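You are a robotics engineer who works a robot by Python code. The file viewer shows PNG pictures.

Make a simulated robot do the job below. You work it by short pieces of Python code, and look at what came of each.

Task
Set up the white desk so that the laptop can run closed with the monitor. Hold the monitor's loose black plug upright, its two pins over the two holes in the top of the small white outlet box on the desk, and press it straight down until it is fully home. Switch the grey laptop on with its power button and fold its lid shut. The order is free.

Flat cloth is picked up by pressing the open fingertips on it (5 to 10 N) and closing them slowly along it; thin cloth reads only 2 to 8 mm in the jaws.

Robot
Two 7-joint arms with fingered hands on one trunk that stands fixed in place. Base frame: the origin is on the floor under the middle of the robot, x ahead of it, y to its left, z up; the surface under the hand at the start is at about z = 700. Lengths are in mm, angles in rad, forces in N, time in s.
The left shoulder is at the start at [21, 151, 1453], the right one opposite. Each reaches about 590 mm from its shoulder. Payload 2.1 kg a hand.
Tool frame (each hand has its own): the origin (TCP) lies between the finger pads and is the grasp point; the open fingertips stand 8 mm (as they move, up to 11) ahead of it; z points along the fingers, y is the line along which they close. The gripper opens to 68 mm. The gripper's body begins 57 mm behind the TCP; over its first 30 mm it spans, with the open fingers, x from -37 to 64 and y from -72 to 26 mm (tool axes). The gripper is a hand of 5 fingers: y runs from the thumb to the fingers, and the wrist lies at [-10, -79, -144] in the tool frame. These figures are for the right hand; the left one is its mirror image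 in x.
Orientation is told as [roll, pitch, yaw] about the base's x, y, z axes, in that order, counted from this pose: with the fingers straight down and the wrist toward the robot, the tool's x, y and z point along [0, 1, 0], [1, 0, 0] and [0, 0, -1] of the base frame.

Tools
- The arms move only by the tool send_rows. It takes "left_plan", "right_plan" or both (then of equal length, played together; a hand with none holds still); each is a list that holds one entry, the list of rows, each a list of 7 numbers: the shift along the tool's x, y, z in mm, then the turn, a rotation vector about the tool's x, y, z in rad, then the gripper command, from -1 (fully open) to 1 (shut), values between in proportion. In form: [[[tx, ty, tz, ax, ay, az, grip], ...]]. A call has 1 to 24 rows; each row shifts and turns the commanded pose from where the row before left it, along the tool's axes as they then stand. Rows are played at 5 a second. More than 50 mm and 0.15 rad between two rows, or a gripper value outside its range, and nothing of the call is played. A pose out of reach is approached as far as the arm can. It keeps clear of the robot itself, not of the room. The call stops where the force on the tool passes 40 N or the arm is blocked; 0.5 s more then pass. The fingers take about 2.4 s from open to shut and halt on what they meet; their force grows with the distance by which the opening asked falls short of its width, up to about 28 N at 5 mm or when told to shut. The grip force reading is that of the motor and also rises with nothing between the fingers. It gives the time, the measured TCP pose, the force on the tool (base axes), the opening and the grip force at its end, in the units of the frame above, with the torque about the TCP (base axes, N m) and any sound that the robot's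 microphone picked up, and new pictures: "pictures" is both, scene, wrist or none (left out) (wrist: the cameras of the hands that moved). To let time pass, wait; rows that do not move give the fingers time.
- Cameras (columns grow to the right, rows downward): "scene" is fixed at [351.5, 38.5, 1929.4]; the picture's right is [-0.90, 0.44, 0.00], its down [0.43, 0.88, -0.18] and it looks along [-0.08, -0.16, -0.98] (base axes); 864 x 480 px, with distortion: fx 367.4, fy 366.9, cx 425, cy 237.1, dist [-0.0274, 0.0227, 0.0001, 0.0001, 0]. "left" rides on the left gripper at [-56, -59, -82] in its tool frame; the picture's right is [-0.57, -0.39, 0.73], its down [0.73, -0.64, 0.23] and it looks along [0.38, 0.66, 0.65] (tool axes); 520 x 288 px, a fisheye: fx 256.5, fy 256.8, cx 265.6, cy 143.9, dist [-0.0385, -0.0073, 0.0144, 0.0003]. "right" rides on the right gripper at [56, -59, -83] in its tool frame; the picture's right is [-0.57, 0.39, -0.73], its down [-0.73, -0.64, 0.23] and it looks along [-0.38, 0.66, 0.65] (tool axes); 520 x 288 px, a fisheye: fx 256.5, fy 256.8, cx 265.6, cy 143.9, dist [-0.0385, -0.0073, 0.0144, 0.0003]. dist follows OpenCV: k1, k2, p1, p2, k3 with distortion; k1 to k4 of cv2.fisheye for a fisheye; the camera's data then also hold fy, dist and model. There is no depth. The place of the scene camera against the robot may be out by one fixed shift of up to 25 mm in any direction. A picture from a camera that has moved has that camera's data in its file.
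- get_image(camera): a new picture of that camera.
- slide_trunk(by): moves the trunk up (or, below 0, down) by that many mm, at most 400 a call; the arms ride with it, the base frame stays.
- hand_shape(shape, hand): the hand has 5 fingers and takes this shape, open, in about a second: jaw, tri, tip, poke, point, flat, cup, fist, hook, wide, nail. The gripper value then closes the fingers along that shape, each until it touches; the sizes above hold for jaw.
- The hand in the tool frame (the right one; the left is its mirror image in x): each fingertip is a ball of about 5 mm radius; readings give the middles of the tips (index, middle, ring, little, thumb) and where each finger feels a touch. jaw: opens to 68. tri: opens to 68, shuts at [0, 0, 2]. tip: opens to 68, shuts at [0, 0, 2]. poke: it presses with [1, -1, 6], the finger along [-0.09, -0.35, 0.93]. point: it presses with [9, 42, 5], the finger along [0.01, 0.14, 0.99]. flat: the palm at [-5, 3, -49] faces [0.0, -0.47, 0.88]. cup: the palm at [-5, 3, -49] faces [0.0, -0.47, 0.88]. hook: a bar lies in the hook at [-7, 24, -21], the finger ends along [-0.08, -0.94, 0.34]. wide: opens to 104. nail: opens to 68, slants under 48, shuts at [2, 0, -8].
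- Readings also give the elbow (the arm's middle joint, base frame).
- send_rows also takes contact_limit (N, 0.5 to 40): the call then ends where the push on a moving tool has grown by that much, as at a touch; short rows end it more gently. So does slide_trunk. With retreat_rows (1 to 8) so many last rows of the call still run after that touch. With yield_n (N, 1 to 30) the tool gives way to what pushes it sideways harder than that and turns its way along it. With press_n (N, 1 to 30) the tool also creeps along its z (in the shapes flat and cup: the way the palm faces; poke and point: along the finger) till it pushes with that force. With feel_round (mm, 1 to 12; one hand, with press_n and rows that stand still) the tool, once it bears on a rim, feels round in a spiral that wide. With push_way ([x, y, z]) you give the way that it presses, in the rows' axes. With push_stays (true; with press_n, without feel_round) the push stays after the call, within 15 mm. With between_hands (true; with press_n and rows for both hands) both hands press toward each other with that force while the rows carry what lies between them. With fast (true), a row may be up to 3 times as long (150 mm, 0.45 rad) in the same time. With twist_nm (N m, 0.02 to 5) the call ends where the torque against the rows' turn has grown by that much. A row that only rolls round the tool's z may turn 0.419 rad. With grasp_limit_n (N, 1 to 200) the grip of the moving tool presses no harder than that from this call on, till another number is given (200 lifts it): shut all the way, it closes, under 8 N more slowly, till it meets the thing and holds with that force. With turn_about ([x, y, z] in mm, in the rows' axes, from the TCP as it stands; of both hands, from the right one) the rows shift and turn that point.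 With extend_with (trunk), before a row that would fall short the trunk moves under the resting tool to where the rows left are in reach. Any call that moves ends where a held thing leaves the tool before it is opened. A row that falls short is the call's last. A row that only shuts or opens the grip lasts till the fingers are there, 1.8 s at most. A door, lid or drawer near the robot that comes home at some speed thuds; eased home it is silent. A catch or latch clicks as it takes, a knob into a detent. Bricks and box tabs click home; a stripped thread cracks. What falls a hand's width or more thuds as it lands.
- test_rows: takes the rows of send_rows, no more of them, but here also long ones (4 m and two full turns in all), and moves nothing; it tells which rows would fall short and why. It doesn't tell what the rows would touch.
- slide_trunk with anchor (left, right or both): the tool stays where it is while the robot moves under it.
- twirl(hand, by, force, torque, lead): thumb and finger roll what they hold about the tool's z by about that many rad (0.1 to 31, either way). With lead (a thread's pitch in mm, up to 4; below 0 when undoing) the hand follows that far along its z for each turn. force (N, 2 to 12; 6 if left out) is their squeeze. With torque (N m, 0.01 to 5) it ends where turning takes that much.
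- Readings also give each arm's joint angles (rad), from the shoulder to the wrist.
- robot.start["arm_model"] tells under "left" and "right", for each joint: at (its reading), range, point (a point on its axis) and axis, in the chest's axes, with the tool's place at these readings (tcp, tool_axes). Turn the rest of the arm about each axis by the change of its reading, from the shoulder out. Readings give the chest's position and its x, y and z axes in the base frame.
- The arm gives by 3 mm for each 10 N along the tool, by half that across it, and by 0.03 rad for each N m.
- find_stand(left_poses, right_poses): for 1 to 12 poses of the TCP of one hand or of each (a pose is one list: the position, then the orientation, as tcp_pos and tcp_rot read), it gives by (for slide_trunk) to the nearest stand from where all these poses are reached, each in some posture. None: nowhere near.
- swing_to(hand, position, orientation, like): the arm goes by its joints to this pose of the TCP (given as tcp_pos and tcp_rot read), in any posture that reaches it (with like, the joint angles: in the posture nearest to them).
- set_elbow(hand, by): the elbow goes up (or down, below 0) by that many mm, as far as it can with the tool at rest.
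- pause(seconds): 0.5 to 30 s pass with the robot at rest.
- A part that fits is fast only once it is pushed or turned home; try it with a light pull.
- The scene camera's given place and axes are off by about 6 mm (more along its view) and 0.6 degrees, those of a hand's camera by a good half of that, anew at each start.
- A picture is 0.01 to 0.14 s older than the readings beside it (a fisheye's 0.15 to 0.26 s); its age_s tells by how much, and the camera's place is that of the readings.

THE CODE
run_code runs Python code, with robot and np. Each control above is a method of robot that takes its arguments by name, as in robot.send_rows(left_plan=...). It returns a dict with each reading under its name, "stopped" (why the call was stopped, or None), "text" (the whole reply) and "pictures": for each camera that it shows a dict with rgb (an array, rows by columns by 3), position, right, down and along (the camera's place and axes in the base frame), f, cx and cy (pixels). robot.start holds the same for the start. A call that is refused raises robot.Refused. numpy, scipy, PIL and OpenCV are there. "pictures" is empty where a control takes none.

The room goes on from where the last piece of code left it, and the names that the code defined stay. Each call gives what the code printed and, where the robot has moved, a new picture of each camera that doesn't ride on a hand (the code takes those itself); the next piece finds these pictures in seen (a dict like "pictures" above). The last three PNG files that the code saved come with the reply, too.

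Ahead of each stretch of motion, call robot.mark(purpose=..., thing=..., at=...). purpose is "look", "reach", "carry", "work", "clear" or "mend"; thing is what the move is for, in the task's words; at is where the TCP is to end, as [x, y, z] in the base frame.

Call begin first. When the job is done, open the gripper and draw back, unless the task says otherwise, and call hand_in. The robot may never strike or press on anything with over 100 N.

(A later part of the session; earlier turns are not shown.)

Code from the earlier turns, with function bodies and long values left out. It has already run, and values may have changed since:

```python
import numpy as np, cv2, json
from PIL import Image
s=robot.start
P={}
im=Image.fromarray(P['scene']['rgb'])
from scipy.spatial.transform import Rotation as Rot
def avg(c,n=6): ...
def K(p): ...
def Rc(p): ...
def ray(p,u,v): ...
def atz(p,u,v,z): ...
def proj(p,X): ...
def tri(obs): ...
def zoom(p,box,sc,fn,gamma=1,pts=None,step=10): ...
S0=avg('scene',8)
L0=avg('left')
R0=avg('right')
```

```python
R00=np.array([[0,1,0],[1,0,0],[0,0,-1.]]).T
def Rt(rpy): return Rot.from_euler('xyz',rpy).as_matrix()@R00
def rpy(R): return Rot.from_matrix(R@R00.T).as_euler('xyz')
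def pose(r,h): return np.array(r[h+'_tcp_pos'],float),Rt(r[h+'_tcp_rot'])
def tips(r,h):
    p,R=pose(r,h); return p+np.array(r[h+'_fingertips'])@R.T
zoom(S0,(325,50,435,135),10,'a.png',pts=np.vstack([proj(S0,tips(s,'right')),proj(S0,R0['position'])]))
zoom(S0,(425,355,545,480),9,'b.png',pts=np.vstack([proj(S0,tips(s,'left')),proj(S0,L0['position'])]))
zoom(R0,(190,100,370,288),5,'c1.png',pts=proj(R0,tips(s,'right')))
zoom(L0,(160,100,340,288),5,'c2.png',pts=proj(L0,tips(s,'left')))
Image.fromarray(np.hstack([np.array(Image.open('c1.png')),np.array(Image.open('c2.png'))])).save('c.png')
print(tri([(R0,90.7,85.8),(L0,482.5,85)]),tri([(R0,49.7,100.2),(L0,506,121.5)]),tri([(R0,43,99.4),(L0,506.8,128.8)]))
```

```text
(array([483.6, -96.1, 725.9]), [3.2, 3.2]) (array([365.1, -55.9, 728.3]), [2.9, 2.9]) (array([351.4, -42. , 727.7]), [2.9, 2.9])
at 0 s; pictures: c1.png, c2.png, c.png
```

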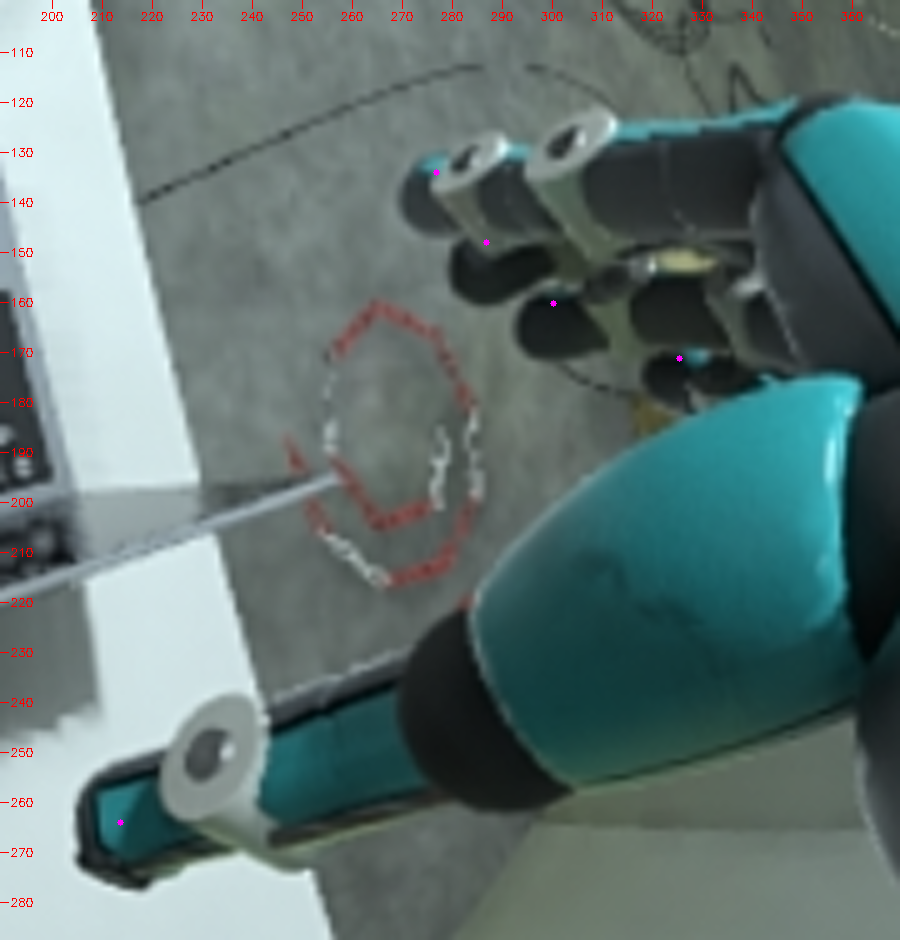

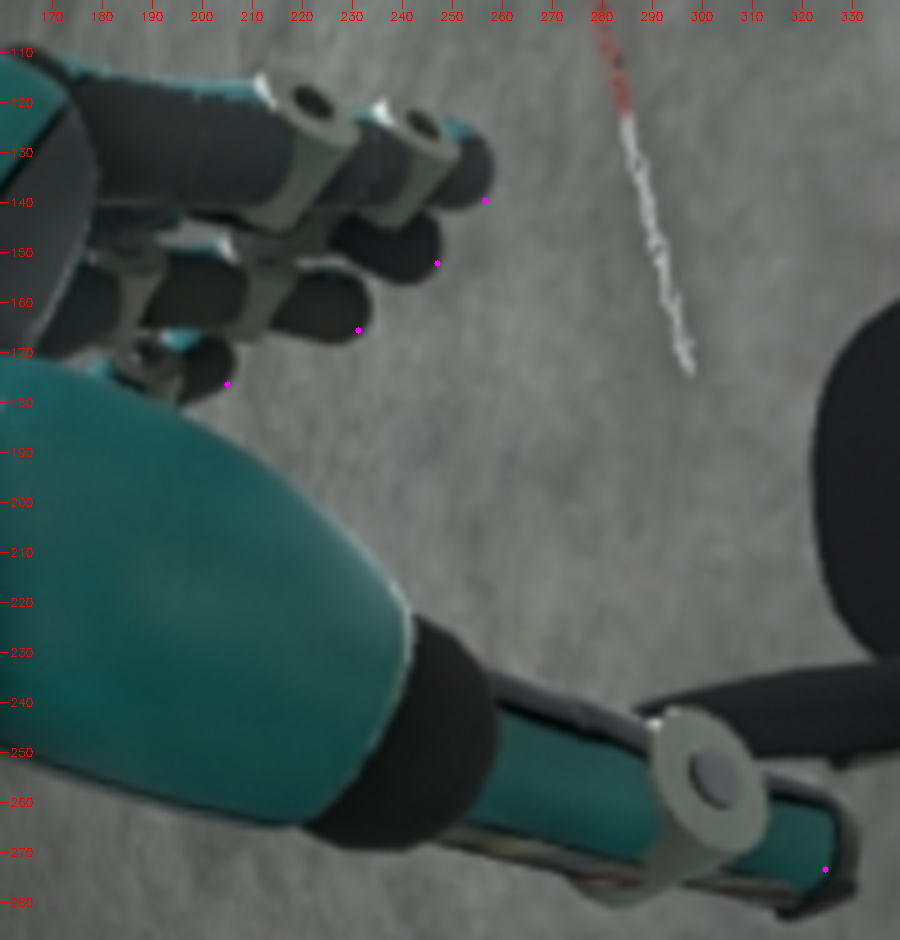

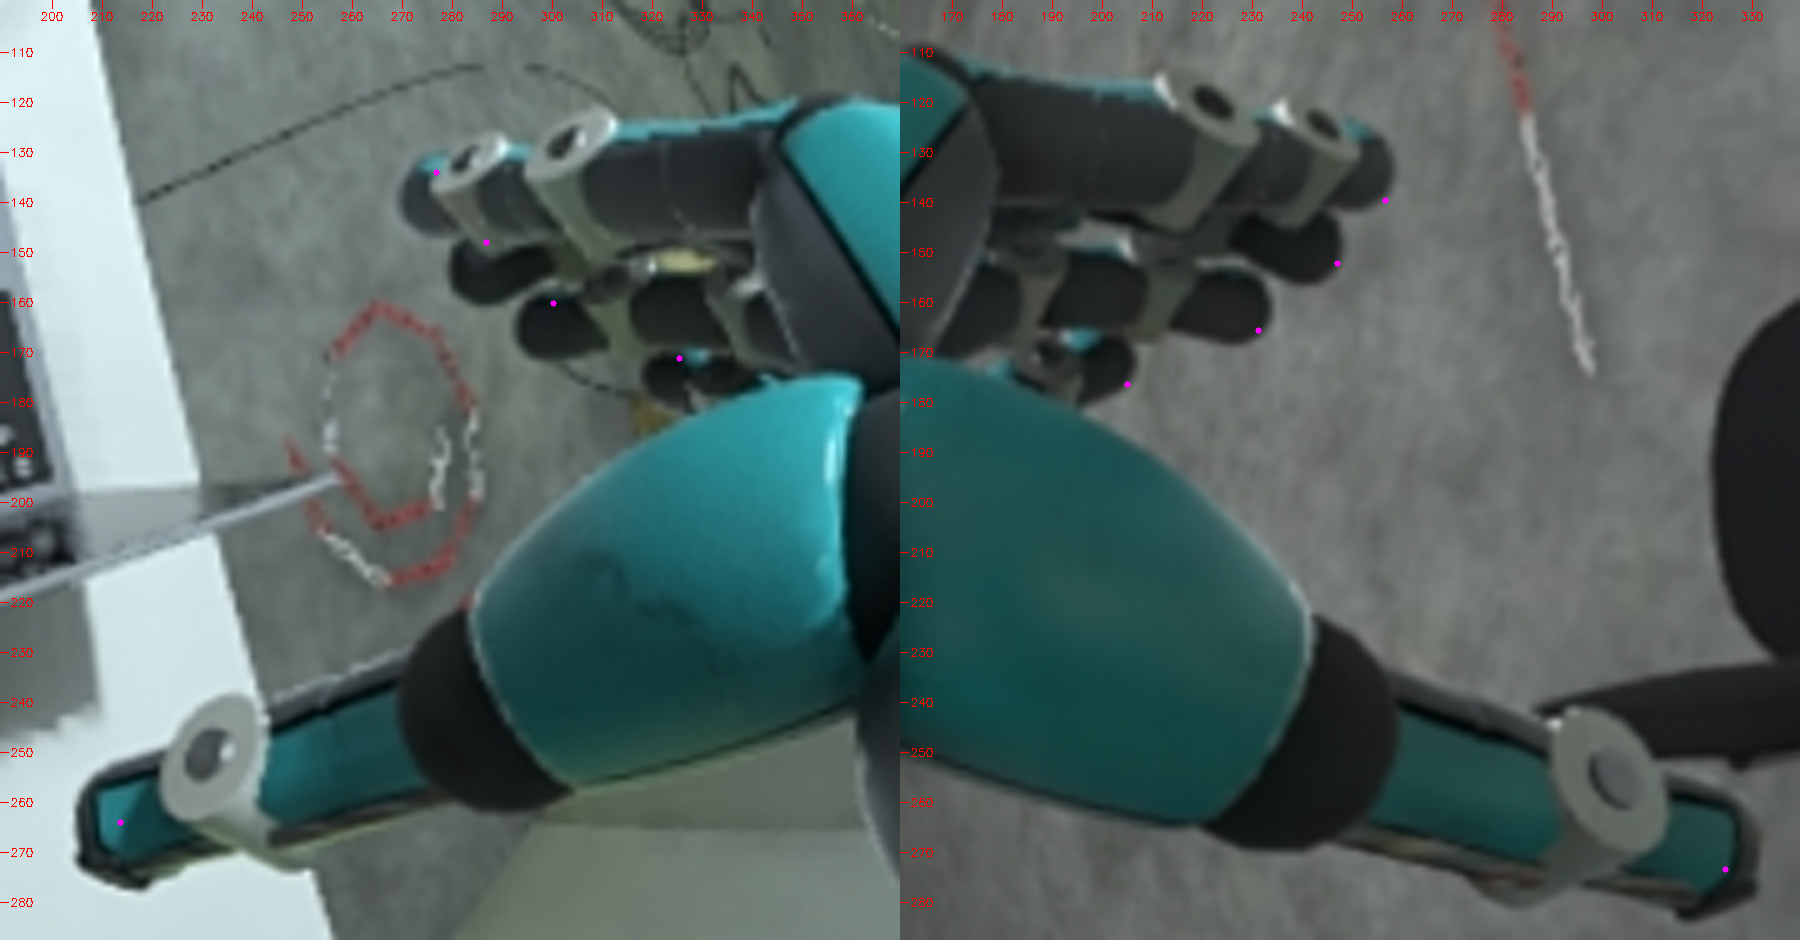

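View /workdir/runs/start0/a.png

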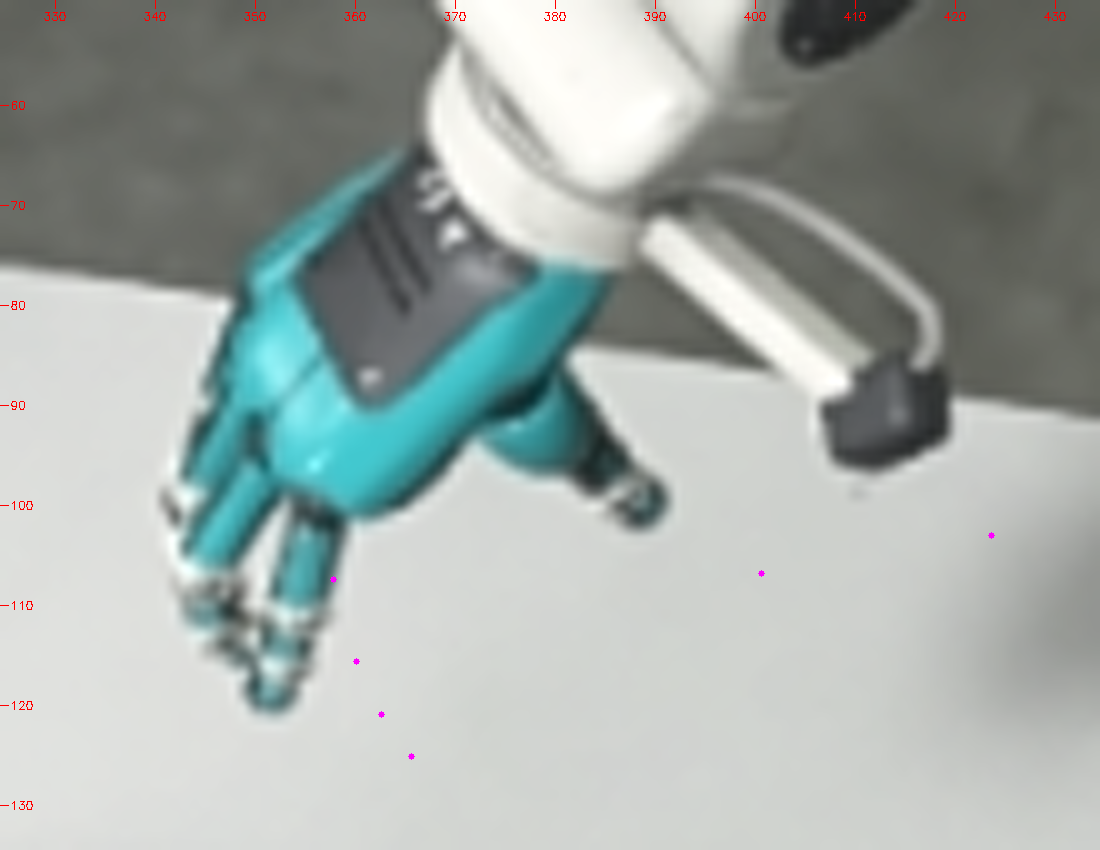

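View /workdir/runs/start0/b.png

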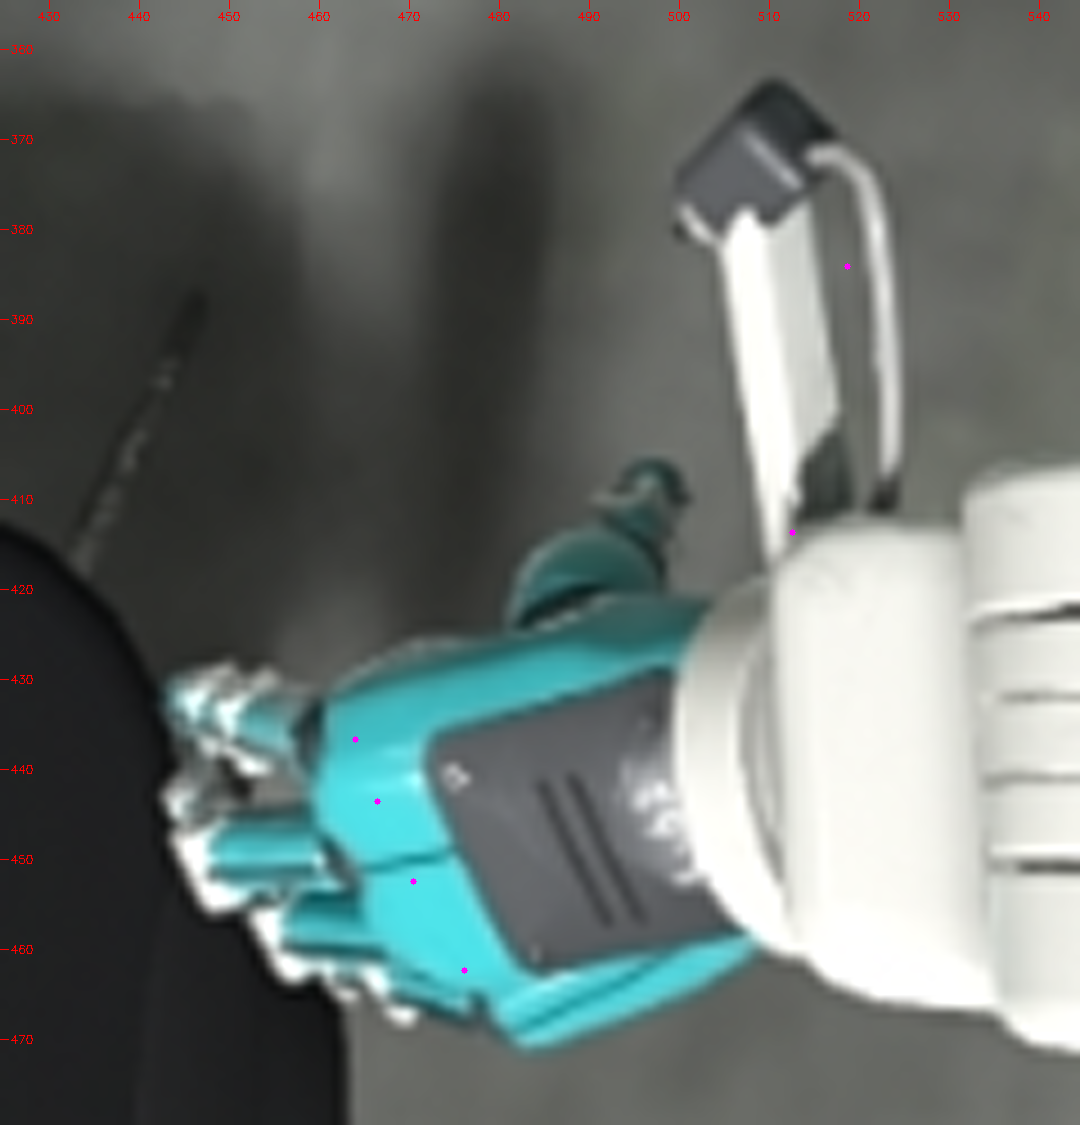

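```python
from scipy.optimize import least_squares
S0['cam']='scene';L0['cam']='left';R0['cam']='right'
CAL={c:np.zeros(6) for c in['scene','left','right']}
def cor(p,cal=None):
    x=(cal or CAL)[p['cam']]; q=dict(p); R=Rc(p)
    q['position']=np.array(p['position'])+R@x[:3]; R2=R@Rot.from_rotvec(x[3:]/1000).as_matrix()
    q['right'],q['down'],q['along']=R2.T; return q
TIPR=np.array([[4,38,2],[-7,39,3],[-18,39,0],[-28,37.3,-12.7],[0,-39,1.]]);TIPL=TIPR*[-1,1,1]
pr,Rr=pose(s,'right');pl,Rl=pose(s,'left')
tr=pr+TIPR@Rr.T;tl=pl+TIPL@Rl.T
KNOWN=[(R0,tr[0],277,139,1.5),(R0,tr[1],286.5,153.3,1),(R0,tr[2],299.7,164.7,1),(R0,tr[3],325,176,1.5),(R0,tr[4],215.5,265.5,2.5),
(L0,tl[0],251,134,1.5),(L0,tl[1],240.7,149.2,1),(L0,tl[2],226.8,161.2,1),(L0,tl[3],199.6,173.3,1.5),(L0,tl[4],320.5,271,2.5),
(S0,tr[0],351.6,118.2,.7),(S0,tr[4],388.4,99.7,.7),(S0,tl[4],497.3,409,.7),(S0,tl[0],446.3,433,1)]
OBS={'plugtop':[(S0,365.2,284),(R0,90.4,85.8),(L0,482.3,84.3)],
'h1':[(S0,403.2,279),(R0,49.7,100.2),(L0,506,121.5)],
'h2':[(S0,408.7,281.1),(R0,43,99.4),(L0,506.8,128.8)],
'lfn':[(S0,387.5,247),(R0,77.3,139.3)],
'lff':[(S0,282.6,231),(R0,189,128.7)],
'kfn':[(S0,387.5,220.2),(R0,87.5,174.2)],
'kbn':[(S0,393.4,186.7),(R0,98,221.8)],
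'kff':[(S0,292.4,205.4),(R0,191.5,157.4)],
'kbf':[(S0,300.2,172.7),(R0,200.2,195.2)],
'tp1':[(S0,353,220),(R0,125.6,161.7),(L0,513,50.5)],
'tp2':[(S0,324.4,215.6),(R0,157.2,156.7)],
'ltn':[(S0,393,155),(R0,114.7,242.5)],
'ltf':[(S0,271.3,137.3),(R0,257,195)],
'dc':[(S0,396.5,445),(L0,358.3,183.3)],
'o1':[(S0,398.7,264.6),(R0,58.8,117.8)],
}
OBS['tp1']=OBS['tp1'][:2]
SAMEZ=[['lfn','lff','kfn','kbn','kff','kbf','tp1','tp2'],['ltn','ltf'],['h1','h2']]
DIST=[('h1','h2',19,0.5)]
def ba(verbose=True):
    global CAL,PT
    names=list(OBS);X0=[tri([(cor(o[0]),o[1],o[2]) for o in OBS[n]])[0] for n in names]
    cams=['scene','left','right']
    def un(x): return {c:x[6*i:6*i+6] for i,c in enumerate(cams)},dict(zip(names,x[18:].reshape(-1,3)))
    def f(x):
        cal,pt=un(x);r=[]
        r+=list(cal['scene']/[15,15,18,8,8,8])
        for c in cams[1:]: r+=list(cal[c]/[2.5,2.5,3.5,5,5,5])
        for p,X,u,v,sg in KNOWN: r+=list((proj(cor(p,cal),X)[0]-[u,v])/sg)
        for n in names:
            for o in OBS[n]: r+=list((proj(cor(o[0],cal),pt[n])[0]-o[1:3])/(o[3] if len(o)>3 else .5))
        for g in SAMEZ:
            z=np.array([pt[n][2] for n in g]);r+=list((z-z.mean())/.7)
        for a,b,d,sg in DIST: r.append((np.linalg.norm(pt[a]-pt[b])-d)/sg)
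        return np.array(r)
    sol=least_squares(f,np.concatenate([CAL[c] for c in cams]+X0))
    CAL,PT=un(sol.x)
    if verbose:
        print('cost',sol.cost,len(sol.fun));print(CAL)
        for n in names: print(n,PT[n].round(1),[tuple((proj(cor(o[0]),PT[n])[0]-o[1:3]).round(1).tolist()) for o in OBS[n]])
        print([tuple((proj(cor(p),X)[0]-[u,v]).round(1).tolist()) for p,X,u,v,sg in KNOWN])
ba()
```

```text
cost 11.3164519599287 125
{'scene': array([27.11 , 11.543,  9.225,  0.847, -5.279,  1.047]), 'left': array([ 2.365,  1.443,  2.37 , -3.859,  2.21 ,  6.214]), 'right': array([-0.316, -2.805, -4.498, -0.082,  0.644,  1.48 ])}
plugtop [479.8 -91.2 729.6] [(-0.1, -0.1), (0.2, -0.2), (0.2, 0.3)]
h1 [362.2 -50.9 729.8] [(0.2, 0.1), (0.0, 0.0), (-0.0, 0.0)]
h2 [349.  -37.3 729.7] [(0.2, -0.0), (0.2, -0.0), (-0.1, -0.1)]
lfn [ 366.  -174.4  701. ] [(-0.4, 0.0), (-0.3, 0.1)]
lff [ 662.  -382.1  700.9] [(0.0, -0.3), (-0.0, -0.2)]
kfn [ 326.2 -257.8  701. ] [(-0.1, 0.1), (-0.1, 0.1)]
kbn [ 256.8 -356.5  701. ] [(0.1, 0.1), (0.1, 0.0)]
kff [ 598.3 -449.9  701. ] [(0.0, 0.1), (0.0, 0.1)]
kbf [ 528.7 -547.4  701. ] [(0.1, 0.2), (0.1, 0.1)]
tp1 [ 430.9 -310.7  700.9] [(0.0, -0.1), (-0.0, -0.1)]
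tp2 [ 513.  -367.9  701. ] [(-0.0, -0.0), (-0.0, 0.0)]
ltn [ 231.6 -366.3  929.6] [(-0.1, -0.3), (-0.1, -0.1)]
ltf [ 526.4 -571.8  929.7] [(-0.0, 0.2), (0.1, 0.2)]
dc [602.9 398.3 691.7] [(-0.0, -0.0), (-0.0, 0.0)]
o1 [ 356.6 -101.4  721.4] [(-0.2, -0.0), (-0.2, 0.0)]
[(-0.4, 0.6), (-0.2, -0.5), (0.3, 0.3), (0.1, -1.2), (-0.1, 0.9), (0.2, 0.2), (0.4, -0.5), (-0.1, 0.7), (0.3, -0.8), (-1.3, 0.2), (0.6, 0.0), (-0.1, -0.2), (-0.3, 0.6), (0.9, -0.7)]
at 0 s; pictures: none, as the robot has not moved
```

```python
Sc,Lc,Rc_=cor(S0),cor(L0),cor(R0)
print('button',tri([(Sc,397.4,193.7),(Rc_,89,214)]))
print('hinge near',atz(Sc,397.5,183.5,703),atz(Rc_,94,228.5,703))
for uv in [(292.5,72),(451.5,94),(396.5,445),(425,262)]: print('desk',atz(Sc,*uv,686))
for uv in [(358.2,281),(369.3,277),(372.8,286.7),(361.8,291),(371,281.5),(377,279.8),(383,278.2)]: print('plug',atz(Sc,*uv,725))
print('cord',tri([(Sc,376.5,280),(Rc_,80.5,92.8),(Lc,491.5,94)]))
print('mon',tri([(Sc,296,427),(Lc,346,90)]),tri([(Sc,237,482),(Lc,279,45)]))
d=np.radians
for h in ['left','right']:
  for P_,yaws in [([480,-91,715],[-97,-7,83]),([356,-44,745],[-136,-46,44,134])]:
    for y in yaws:
        try:
            r=robot.find_stand(**{h+'_poses':[P_+[0,0,d(y)]]}); print(h,P_,y,r['text'])
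        except Exception as e: print(h,y,e)
```

```text
button (array([ 255. , -325.8,  706.6]), [0.8, 0.8])
hinge near [ 239.398 -360.505  703.   ] [ 235.553 -358.028  703.   ]
desk [ 405.143 -939.822  686.   ]
desk [ -89.033 -592.379  686.   ]
desk [604.103 400.039 686.   ]
desk [273.277 -74.71  686.   ]
plug [ 496.651 -110.016  725.   ]
plug [ 458.907 -105.975  725.   ]
plug [461.727 -72.527 725.   ]
plug [499.39  -75.583 725.   ]
plug [459.995 -90.31  725.   ]
plug [440.221 -86.755 725.   ]
plug [420.561 -82.901 725.   ]
cord (array([443.2, -87.5, 725.5]), [1.5, 2.3, 0.8])
mon (array([831.9, 203.7, 762.6]), [1.9, 1.9]) (array([ 853.7,  210.1, 1066.8]), [2.4, 2.4])
left [480, -91, 715] -97 by: None
left [480, -91, 715] -7 by: -600.0
left [480, -91, 715] 83 by: None
left [356, -44, 745] -136 by: -600.0
left [356, -44, 745] -46 by: -400.0
left [356, -44, 745] 44 by: -600.0
left [356, -44, 745] 134 by: None
right [480, -91, 715] -97 by: None
right [480, -91, 715] -7 by: -600.0
right [480, -91, 715] 83 by: None
right [356, -44, 745] -136 by: -600.0
right [356, -44, 745] -46 by: -400.0
right [356, -44, 745] 44 by: -400.0
right [356, -44, 745] 134 by: -600.0
at 0 s; pictures: scene
```

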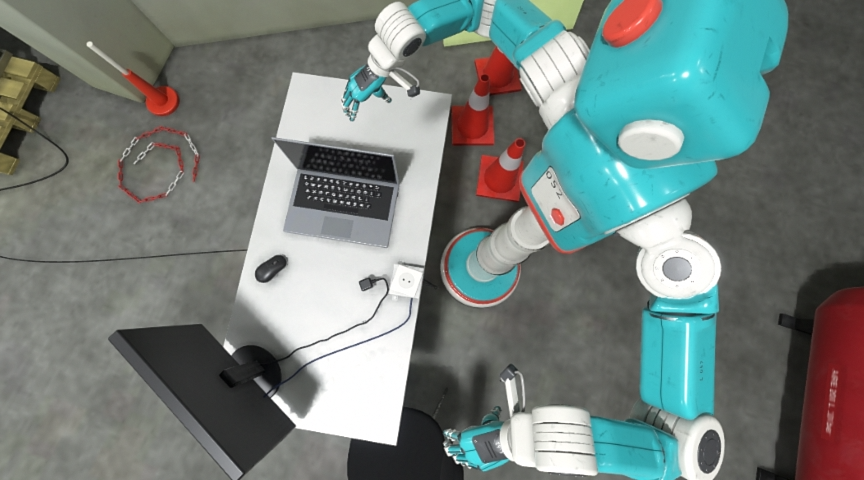

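```python
AM=s['arm_model']
CH0=np.array(s['chest position']);CA0=np.array(s['chest axes']).T
def rv(a,t):
    a=a/np.linalg.norm(a);Kx=np.array([[0,-a[2],a[1]],[a[2],0,-a[0]],[-a[1],a[0],0]]);return np.eye(3)+np.sin(t)*Kx+(1-np.cos(t))*Kx@Kx
def fk(h,q,ch=None,ca=None):
    ch=CH0 if ch is None else np.array(ch);ca=CA0 if ca is None else ca
    m=AM[h];R=np.eye(3);t=np.zeros(3);pts=[]
    for i in range(7):
        p=np.array(m['point'][i]);pts.append(ch+ca@(R@p+t))
        Ri=rv(np.array(m['axis'][i]),q[i]-m['at'][i]);t=t+R@(p-Ri@p);R=R@Ri
    return ch+ca@(R@np.array(m['tcp'])+t),ca@R@np.array(m['tool_axes']).T,np.array(pts)
def ik(h,P,R,ch,q0=None,w=.5):
    m=AM[h];lo,hi=np.array(m['range']).T;q0=np.array(m['at']) if q0 is None else np.array(q0)
    def f(q):
        p,Rq,_=fk(h,q,ch);return np.r_[p-P,200*Rot.from_matrix(Rq@R.T).as_rotvec(),w*(q-q0)]
    so=least_squares(f,np.clip(q0,lo+.031,hi-.031),bounds=(lo+.03,hi-.03),max_nfev=60);return so.x,np.linalg.norm(so.fun[:6])
for h in['left','right']:
    print(fk(h,s[h+'_joint angles']))
    for e in [0.04,.2,.4,.6,.8]:
        q=np.array(AM[h]['at']);q[3]=e;q[5]=0;pts=fk(h,q)[2];print(e,np.linalg.norm(pts[5]-pts[1]))
for h in['left','right']:
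  for H in [850,900,950,1000,1050]:
    out=[]
    for y in [-97,-52,-7,38,83]:
        q,e=ik(h,np.array([480,-91,715.]),Rt([0,0,d(y)]),[5,-.6,H]);out.append((y,round(e,1),round(q[3],2)))
    print(h,H,[tuple(map(float,o)) for o in out])
```

```text
(array([ 343.05 ,  233.183, 1366.308]), array([[-0.   ,  1.   ,  0.002],
       [ 1.   ,  0.   , -0.   ],
       [-0.   ,  0.002, -1.   ]]), array([[  21.501,   91.6  , 1452.516],
       [  21.501,  150.8  , 1452.54 ],
       [  43.635,  210.489, 1436.903],
       [ 117.446,  344.354, 1411.549],
       [ 176.135,  324.443, 1442.591],
       [ 263.634,  243.13 , 1509.965],
       [ 296.734,  243.148, 1466.135]]))
0.04 420.9868440837722
0.2 423.0243733317753
0.4 421.77226700737486
0.6 416.31270751413956
0.8 406.7004657725262
(array([ 264.855, -317.382, 1287.031]), array([[-0.001,  1.   ,  0.002],
       [ 1.   ,  0.001, -0.002],
       [-0.002,  0.002, -1.   ]]), array([[  21.502,  -91.7  , 1452.543],
       [  21.502, -150.9  , 1452.519],
       [   6.222, -208.494, 1425.205],
       [  -5.58 , -350.889, 1365.17 ],
       [  61.313, -358.867, 1381.667],
       [ 185.348, -327.116, 1430.632],
       [ 218.475, -327.208, 1386.823]]))
0.04 421.0127957353975
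0.2 423.04893786108033
0.4 421.7948996753836
0.6 416.3332513903945
0.8 406.71882884228256
left 850 [(-97.0, 64.0, 0.24), (-52.0, 23.3, 0.24), (-7.0, 15.0, 0.32), (38.0, 48.8, 0.49), (83.0, 95.6, 0.48)]
left 900 [(-97.0, 65.7, 0.24), (-52.0, 25.2, 0.24), (-7.0, 16.8, 0.31), (38.0, 50.4, 0.48), (83.0, 96.6, 0.47)]
left 950 [(-97.0, 71.5, 0.24), (-52.0, 31.9, 0.24), (-7.0, 23.5, 0.29), (38.0, 56.1, 0.45), (83.0, 101.1, 0.45)]
left 1000 [(-97.0, 81.4, 0.24), (-52.0, 43.4, 0.24), (-7.0, 35.3, 0.25), (38.0, 66.0, 0.4), (83.0, 109.3, 0.42)]
left 1050 [(-97.0, 95.5, 0.24), (-52.0, 59.8, 0.24), (-7.0, 52.2, 0.24), (38.0, 80.3, 0.35), (83.0, 121.3, 0.37)]
right 850 [(-97.0, 43.4, 0.24), (-52.0, 0.0, 0.54), (-7.0, 0.1, 1.12), (38.0, 0.0, 0.87), (83.0, 27.9, 0.24)]
right 900 [(-97.0, 44.6, 0.24), (-52.0, 0.0, 0.47), (-7.0, 0.0, 1.09), (38.0, 0.0, 0.84), (83.0, 29.3, 0.24)]
right 950 [(-97.0, 50.0, 0.24), (-52.0, 4.1, 0.24), (-7.0, 0.1, 0.99), (38.0, 0.0, 0.69), (83.0, 35.1, 0.24)]
right 1000 [(-97.0, 59.6, 0.24), (-52.0, 15.1, 0.24), (-7.0, 0.0, 0.77), (38.0, 2.7, 0.25), (83.0, 45.2, 0.24)]
right 1050 [(-97.0, 73.2, 0.24), (-52.0, 31.0, 0.24), (-7.0, 4.8, 0.24), (38.0, 19.3, 0.24), (83.0, 59.5, 0.24)]
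at 0 s; pictures: none, as the robot has not moved
```

```python
U=(PT['lff']-PT['lfn']);U[2]=0;U/=np.linalg.norm(U);V=np.array([-U[1],U[0],0]);Z=np.array([0,0,1.])
print(U,V,np.degrees(np.arctan2(U[1],U[0])))
BTN=np.array([255,-329,694.])
PTIP=np.array([9,42,0.])
for roll,pitch,yaw in [(0,-25,-35),(20,-25,-35),(20,-30,-35),(30,-30,-35),(0,-20,-10),(15,-25,-20)]:
    R=Rt(d([roll,pitch,yaw]))
    for back,up in[(5,0),(45,25)]:
        p=BTN-U*back+Z*up-R@PTIP
        q,e=ik('right',p,R,[5,-.6,1052]);pts=fk('right',q,[5,-.6,1052])[2]
        print((roll,pitch,yaw),p.round(),'cam',(p+R@[56,-59,-83]).round(),'wr',pts[5].round(),'el',pts[3].round(),q.round(2),round(e,1),robot.find_stand(right_poses=[list(p)+list(rpy(R))])['text'])
    print('  finger',(R@[.01,.14,.99])@np.array([U,V,Z]).T)
```

```text
[ 0.819 -0.574  0.   ] [0.574 0.819 0.   ] -35.05481121906986
(0, -25, -35) [ 215. -312.  676.] cam [ 174. -215.  727.] wr [ 100. -244.  773.] el [ -47. -124.  845.] [-0.41 -0.19  0.63  1.78  0.31 -0.26 -0.23] 0.0 by: -400.0
(0, -25, -35) [ 182. -289.  701.] cam [ 141. -192.  752.] wr [  68. -221.  798.] el [-80. -98. 864.] [-0.59 -0.31  0.6   2.02  0.32 -0.29 -0.23] 0.0 by: -400.0
  finger [ 0.545  0.011 -0.838]
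(20, -25, -35) [ 216. -312.  673.] cam [ 152. -238.  737.] wr [  78. -287.  759.] el [ -80. -228.  873.] [-0.63  0.33  0.28  1.61  0.85  0.05 -0.  ] 0.0 by: -400.0
(20, -25, -35) [ 183. -289.  698.] cam [ 120. -215.  762.] wr [  45. -264.  784.] el [-117. -201.  889.] [-0.81  0.19  0.36  1.86  0.84 -0.01 -0.06] 0.0 by: -400.0
  finger [ 0.518  0.348 -0.781]
(20, -30, -35) [ 218. -313.  670.] cam [ 150. -236.  725.] wr [  74. -284.  745.] el [ -76. -233.  873.] [-0.61  0.36  0.21  1.53  0.77  0.22  0.08] 0.0 by: -400.0
(20, -30, -35) [ 185. -290.  695.] cam [ 117. -213.  750.] wr [  41. -261.  770.] el [-115. -210.  890.] [-0.81  0.24  0.29  1.78  0.78  0.17  0.  ] 0.0 by: -400.0
  finger [ 0.584  0.349 -0.733]
(30, -30, -35) [ 218. -313.  669.] cam [ 140. -249.  726.] wr [  67. -305.  733.] el [ -62. -268.  886.] [-0.6   0.57  0.01  1.37  0.7   0.45  0.44] 0.0 by: -500.0
(30, -30, -35) [ 186. -290.  694.] cam [ 107. -226.  751.] wr [  34. -282.  758.] el [-104. -254.  904.] [-0.83  0.48  0.13  1.65  0.74  0.4   0.32] 0.0 by: -400.0
  finger [ 0.547  0.504 -0.668]
(0, -20, -10) [ 210. -328.  680.] cam [ 138. -258.  737.] wr [  87. -316.  788.] el [ -79. -268.  895.] [-0.69  0.53  0.27  1.68  0.81 -0.12 -0.16] 0.0 by: -400.0
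(0, -20, -10) [ 178. -305.  705.] cam [ 105. -235.  762.] wr [  54. -293.  813.] el [-118. -242.  908.] [-0.88  0.38  0.39  1.93  0.76 -0.19 -0.19] 0.0 by: -400.0
  finger [ 0.422  0.208 -0.882]
(15, -25, -20) [ 213. -322.  674.] cam [ 136. -259.  735.] wr [  76. -321.  764.] el [ -67. -289.  906.] [-0.69  0.68  0.07  1.53  0.79  0.22  0.23] 0.0 by: -400.0
(15, -25, -20) [ 180. -299.  699.] cam [ 104. -236.  760.] wr [  43. -298.  789.] el [-109. -270.  921.] [-0.91  0.55  0.23  1.79  0.81  0.15  0.1 ] 0.0 by: -400.0
  finger [ 0.443  0.394 -0.805]
at 0 s; pictures: scene
```

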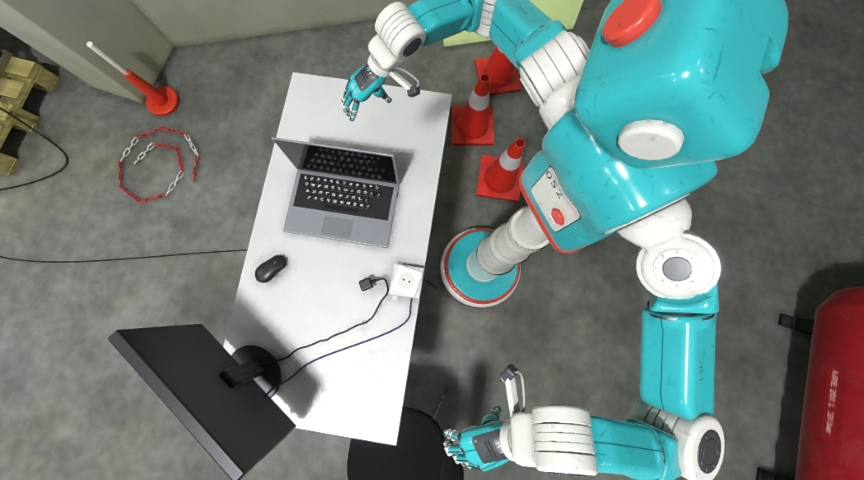

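```python
def brief(r,h='right'):
    print('t',r['time_s'],'stopped',r['stopped'])
    for l in r['text'].split('\n'):
        if not l.startswith('left_' if h=='right' else 'right_') and not l.startswith('time_s'): print('  ',l)
robot.mark(purpose='reach',thing="laptop's power button",at=[185,-295,720])
r=robot.hand_shape(shape='point',hand='right');brief(r);last=r
def shot(c,n=3):
    p=avg(c,n);p['cam']=c;return p
R1=shot('right')
zoom(R1,(160,70,420,288),4,'a.png',pts=proj(cor(R1),tips(r,'right')),step=20)
```

```text
t 1.6 stopped None
   right_tcp_pos: [266.8, -317.9, 1286.3]
   right_tcp_rot: [-0.002, 0.002, 0.002]
   right_force: [0.3, -0.1, 0.3]
   right_ft_torque: [0.0, -0.01, -0.02]
   right_finger_gap: 0.0
   right_gripper_force: 0.0
   right_shape: point
   right_fingertips: [[9.4, 43.3, -0.8], [-5.9, -5.1, -33.9], [-16.3, -5.2, -37.5], [-25.8, -6.6, -40.4], [11.3, 21.6, -18.8]]
   right_joint angles: [-0.504, 1.073, 0.73, 2.171, 1.131, -1.309, 0.244]
   right_elbow: [-6.7, -353.3, 1365.5]
   trunk travel left (down, up): [-691.0, 212.0]
   chest position: [5.0, -0.5, 1452.4]
   chest axes: [[1.0, 0.0, -0.0073], [0.0, 1.0, 0.0004], [0.0073, -0.0004, 1.0]]
at 2 s; pictures: scene, a.png
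```

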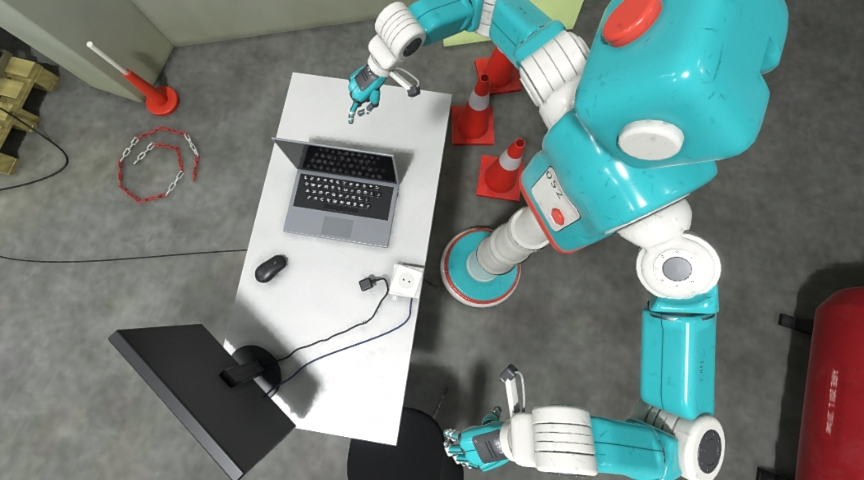

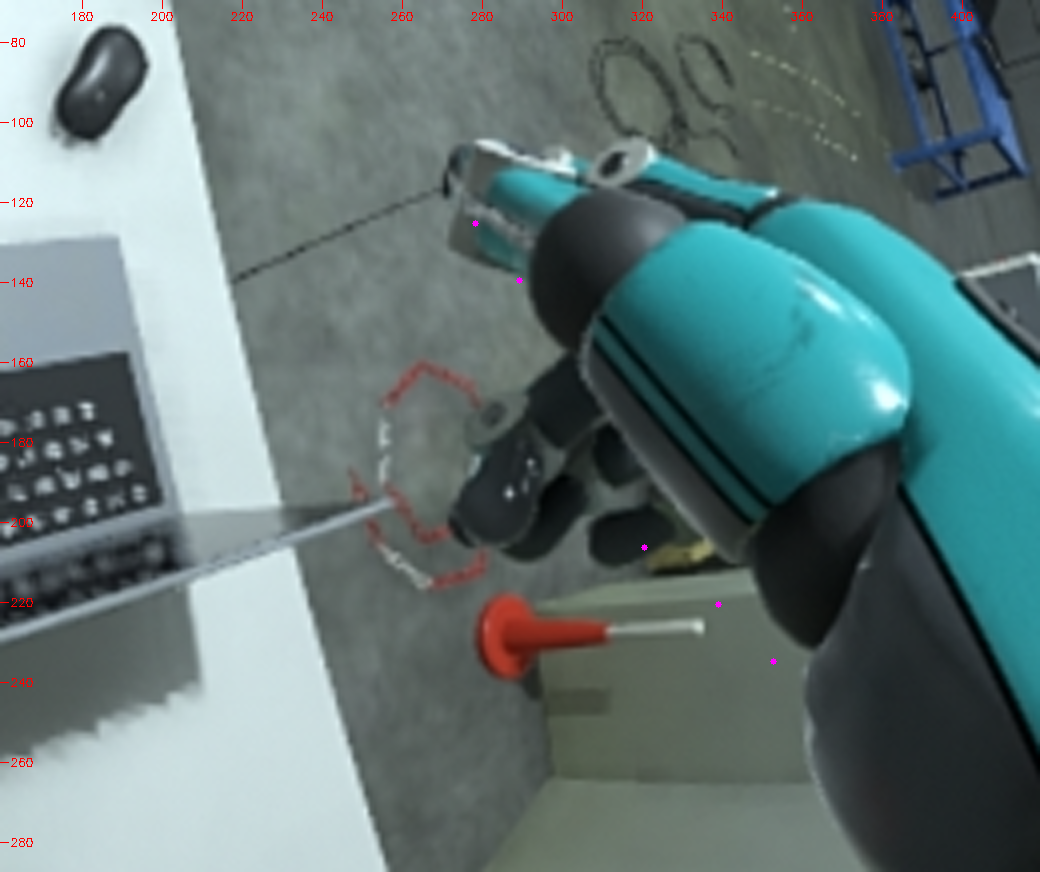

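```python
r=robot.get_image(camera='right');print(r['text']);print(r.keys())
def mkrows(p0,R0_,wps,grip,smax=40,amax=.12,ease=True):
    """wps: list of (p,R) ; straight legs"""
    rows=[];p=np.array(p0,float);R=R0_.copy()
    for k,w in enumerate(wps):
        p1,R1_=np.array(w[0],float),w[1];g=w[2] if len(w)>2 and w[2] is not None else grip
        rvv=Rot.from_matrix(R.T@R1_).as_rotvec()
        n=w[3] if len(w)>3 else max(1,int(np.ceil(max(np.linalg.norm(p1-p)/smax,np.linalg.norm(rvv)/amax))))
        dp=(p1-p)/n
        for i in range(n):
            rows.append([float(x) for x in list(R.T@dp)+list(rvv/n)+[g]]);R=R@Rot.from_rotvec(rvv/n).as_matrix()
        p=p1
    return rows
RB=Rt(d([8,-24,-27]))
print((RB@[.01,.14,.99])@np.array([U,V,Z]).T)
pB=BTN-U*50+Z*70-RB@PTIP;print(pB,pB+RB@[56,-59,-83])
print((np.array(last['right_fingertips'])-PTIP)@RB.T@np.array([U,V,Z]).T)
rows=mkrows(*pose(last,'right'),[(pB+Z*400,RB)],-1,smax=30)
print(robot.test_rows(right_plan=[rows])['text'])
q,e=ik('right',pB,RB,[5,-.6,1052]);print(q,e,fk('right',q,[5,-.6,1052])[2])
```

```text
taken
dict_keys(['stopped', 'text', 'taken', 'pictures'])
[ 0.5    0.22  -0.837]
[ 176.291 -291.035  745.773] [ 115.587 -210.831  803.982]
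[[  0.795   0.4     1.303]
 [-52.559 -27.105   9.616]
 [-51.989 -37.932  11.51 ]
 [-52.505 -47.914  12.356]
 [-26.031  -4.026   9.003]]
every row is in reach
right fingertips at the last pose, as now bent (base frame): [[214.0, -300.0, 1165.0], [155.0, -292.0, 1174.0], [148.0, -300.0, 1176.0], [143.0, -308.0, 1176.0], [191.0, -287.0, 1172.0]]
[-0.838  0.01   0.551  2.194  0.63  -0.382 -0.103] 0.0035648244006284083 [[  21.502  -91.7   1052.143]
 [  21.494 -150.9   1052.121]
 [ -27.477 -151.528 1008.553]
 [-127.156 -166.225  890.785]
 [ -76.037 -201.266  859.648]
 [  47.195 -258.759  842.367]
 [  92.585 -275.061  816.086]]
at 2 s; pictures: scene
```

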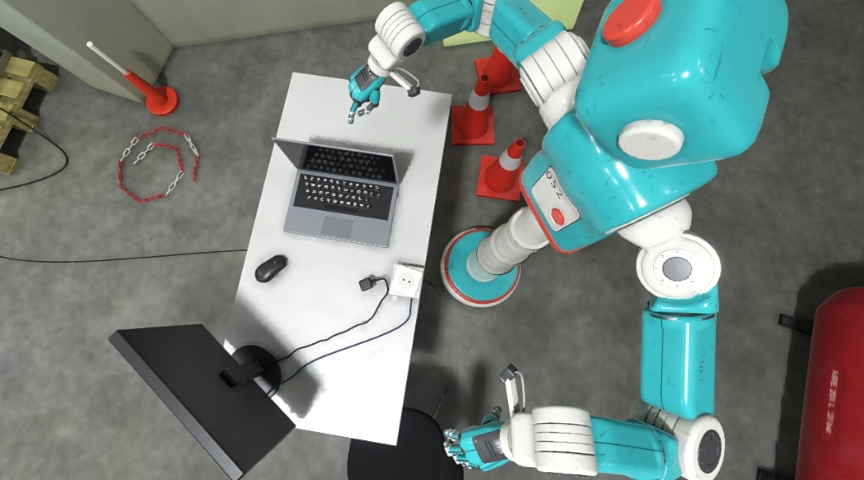

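```python
robot.mark(purpose='reach',thing="laptop's power button",at=[float(x) for x in pB])
r=robot.send_rows(right_plan=[rows],pictures='none');brief(r);last=r
R2=shot('right')
assert r['stopped'] is None
r=robot.slide_trunk(by=-400);print(r['text']);last=r
R3=shot('right',5);L3=shot('left',5)
zoom(R3,(0,0,520,288),3,'a.png',step=20,pts=proj(cor(R3),np.vstack([tips(r,'right'),BTN])))
zoom(L3,(0,0,520,288),2,'b.png',step=20)
zoom(R2,(0,0,520,288),3,'c.png',step=20)
```

```text
t 3.9 stopped None
   right_tcp_pos: [176.3, -291.8, 1147.4]
   right_tcp_rot: [0.137, -0.418, -0.476]
   right_force: [-0.2, -0.3, -0.2]
   right_ft_torque: [-0.03, -0.04, -0.02]
   right_finger_gap: 63.3
   right_gripper_force: 0.1
   right_shape: point
   right_fingertips: [[8.2, 41.1, -0.4], [-5.9, -4.6, -37.7], [-15.9, -6.6, -40.9], [-24.2, -8.1, -43.9], [12.7, 19.7, -18.3]]
   right_joint angles: [-0.873, 0.065, 0.518, 2.199, 0.503, -0.349, 0.068]
   right_elbow: [-129.8, -176.9, 1299.4]
   right joints allow a turn about the tool's z of: [0.175, -0.524]
   trunk travel left (down, up): [-691.0, 212.0]
   chest position: [2.1, 0.6, 1451.7]
   chest axes: [[1.0, 0.0, -0.0062], [0.0, 1.0, -0.0007], [0.0062, 0.0007, 1.0]]
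time_s: 9.2
left_tcp_pos: [345.4, 233.8, 965.6]
left_tcp_rot: [0.0, 0.001, 0.001]
left_force: [0.2, -0.4, 0.2]
left_ft_torque: [0.01, -0.02, 0.01]
left_finger_gap: 67.8
left_gripper_force: 0.0
left_shape: jaw
left_fingertips: [[-3.2, 37.7, 2.5], [6.8, 38.8, 3.3], [18.4, 38.8, -0.3], [28.4, 36.8, -12.9], [-0.2, -39.6, 1.0]]
left_joint angles: [0.911, 1.175, -0.344, 2.152, 1.147, -1.642, 0.663]
left_elbow: [126.6, 349.1, 1001.5]
right_tcp_pos: [175.8, -291.4, 747.1]
right_tcp_rot: [0.137, -0.418, -0.476]
right_force: [0.0, -0.9, 0.6]
right_ft_torque: [0.01, 0.0, 0.03]
right_finger_gap: 63.3
right_gripper_force: 0.1
right_shape: point
right_fingertips: [[8.2, 41.1, -0.4], [-5.9, -4.6, -37.7], [-15.9, -6.6, -40.9], [-24.2, -8.1, -43.9], [12.7, 19.7, -18.3]]
right_joint angles: [-0.925, 0.11, 0.494, 2.218, 0.408, -0.215, 0.241]
right_elbow: [-131.3, -186.5, 921.4]
trunk travel left (down, up): [-291.0, 612.0]
chest position: [27.3, 0.8, 1053.0]
chest axes: [[0.9934, -0.0001, -0.1144], [0.0, 1.0, -0.0006], [0.1144, 0.0006, 0.9934]]
at 9 s; pictures: scene, a.png, b.png, c.png
```

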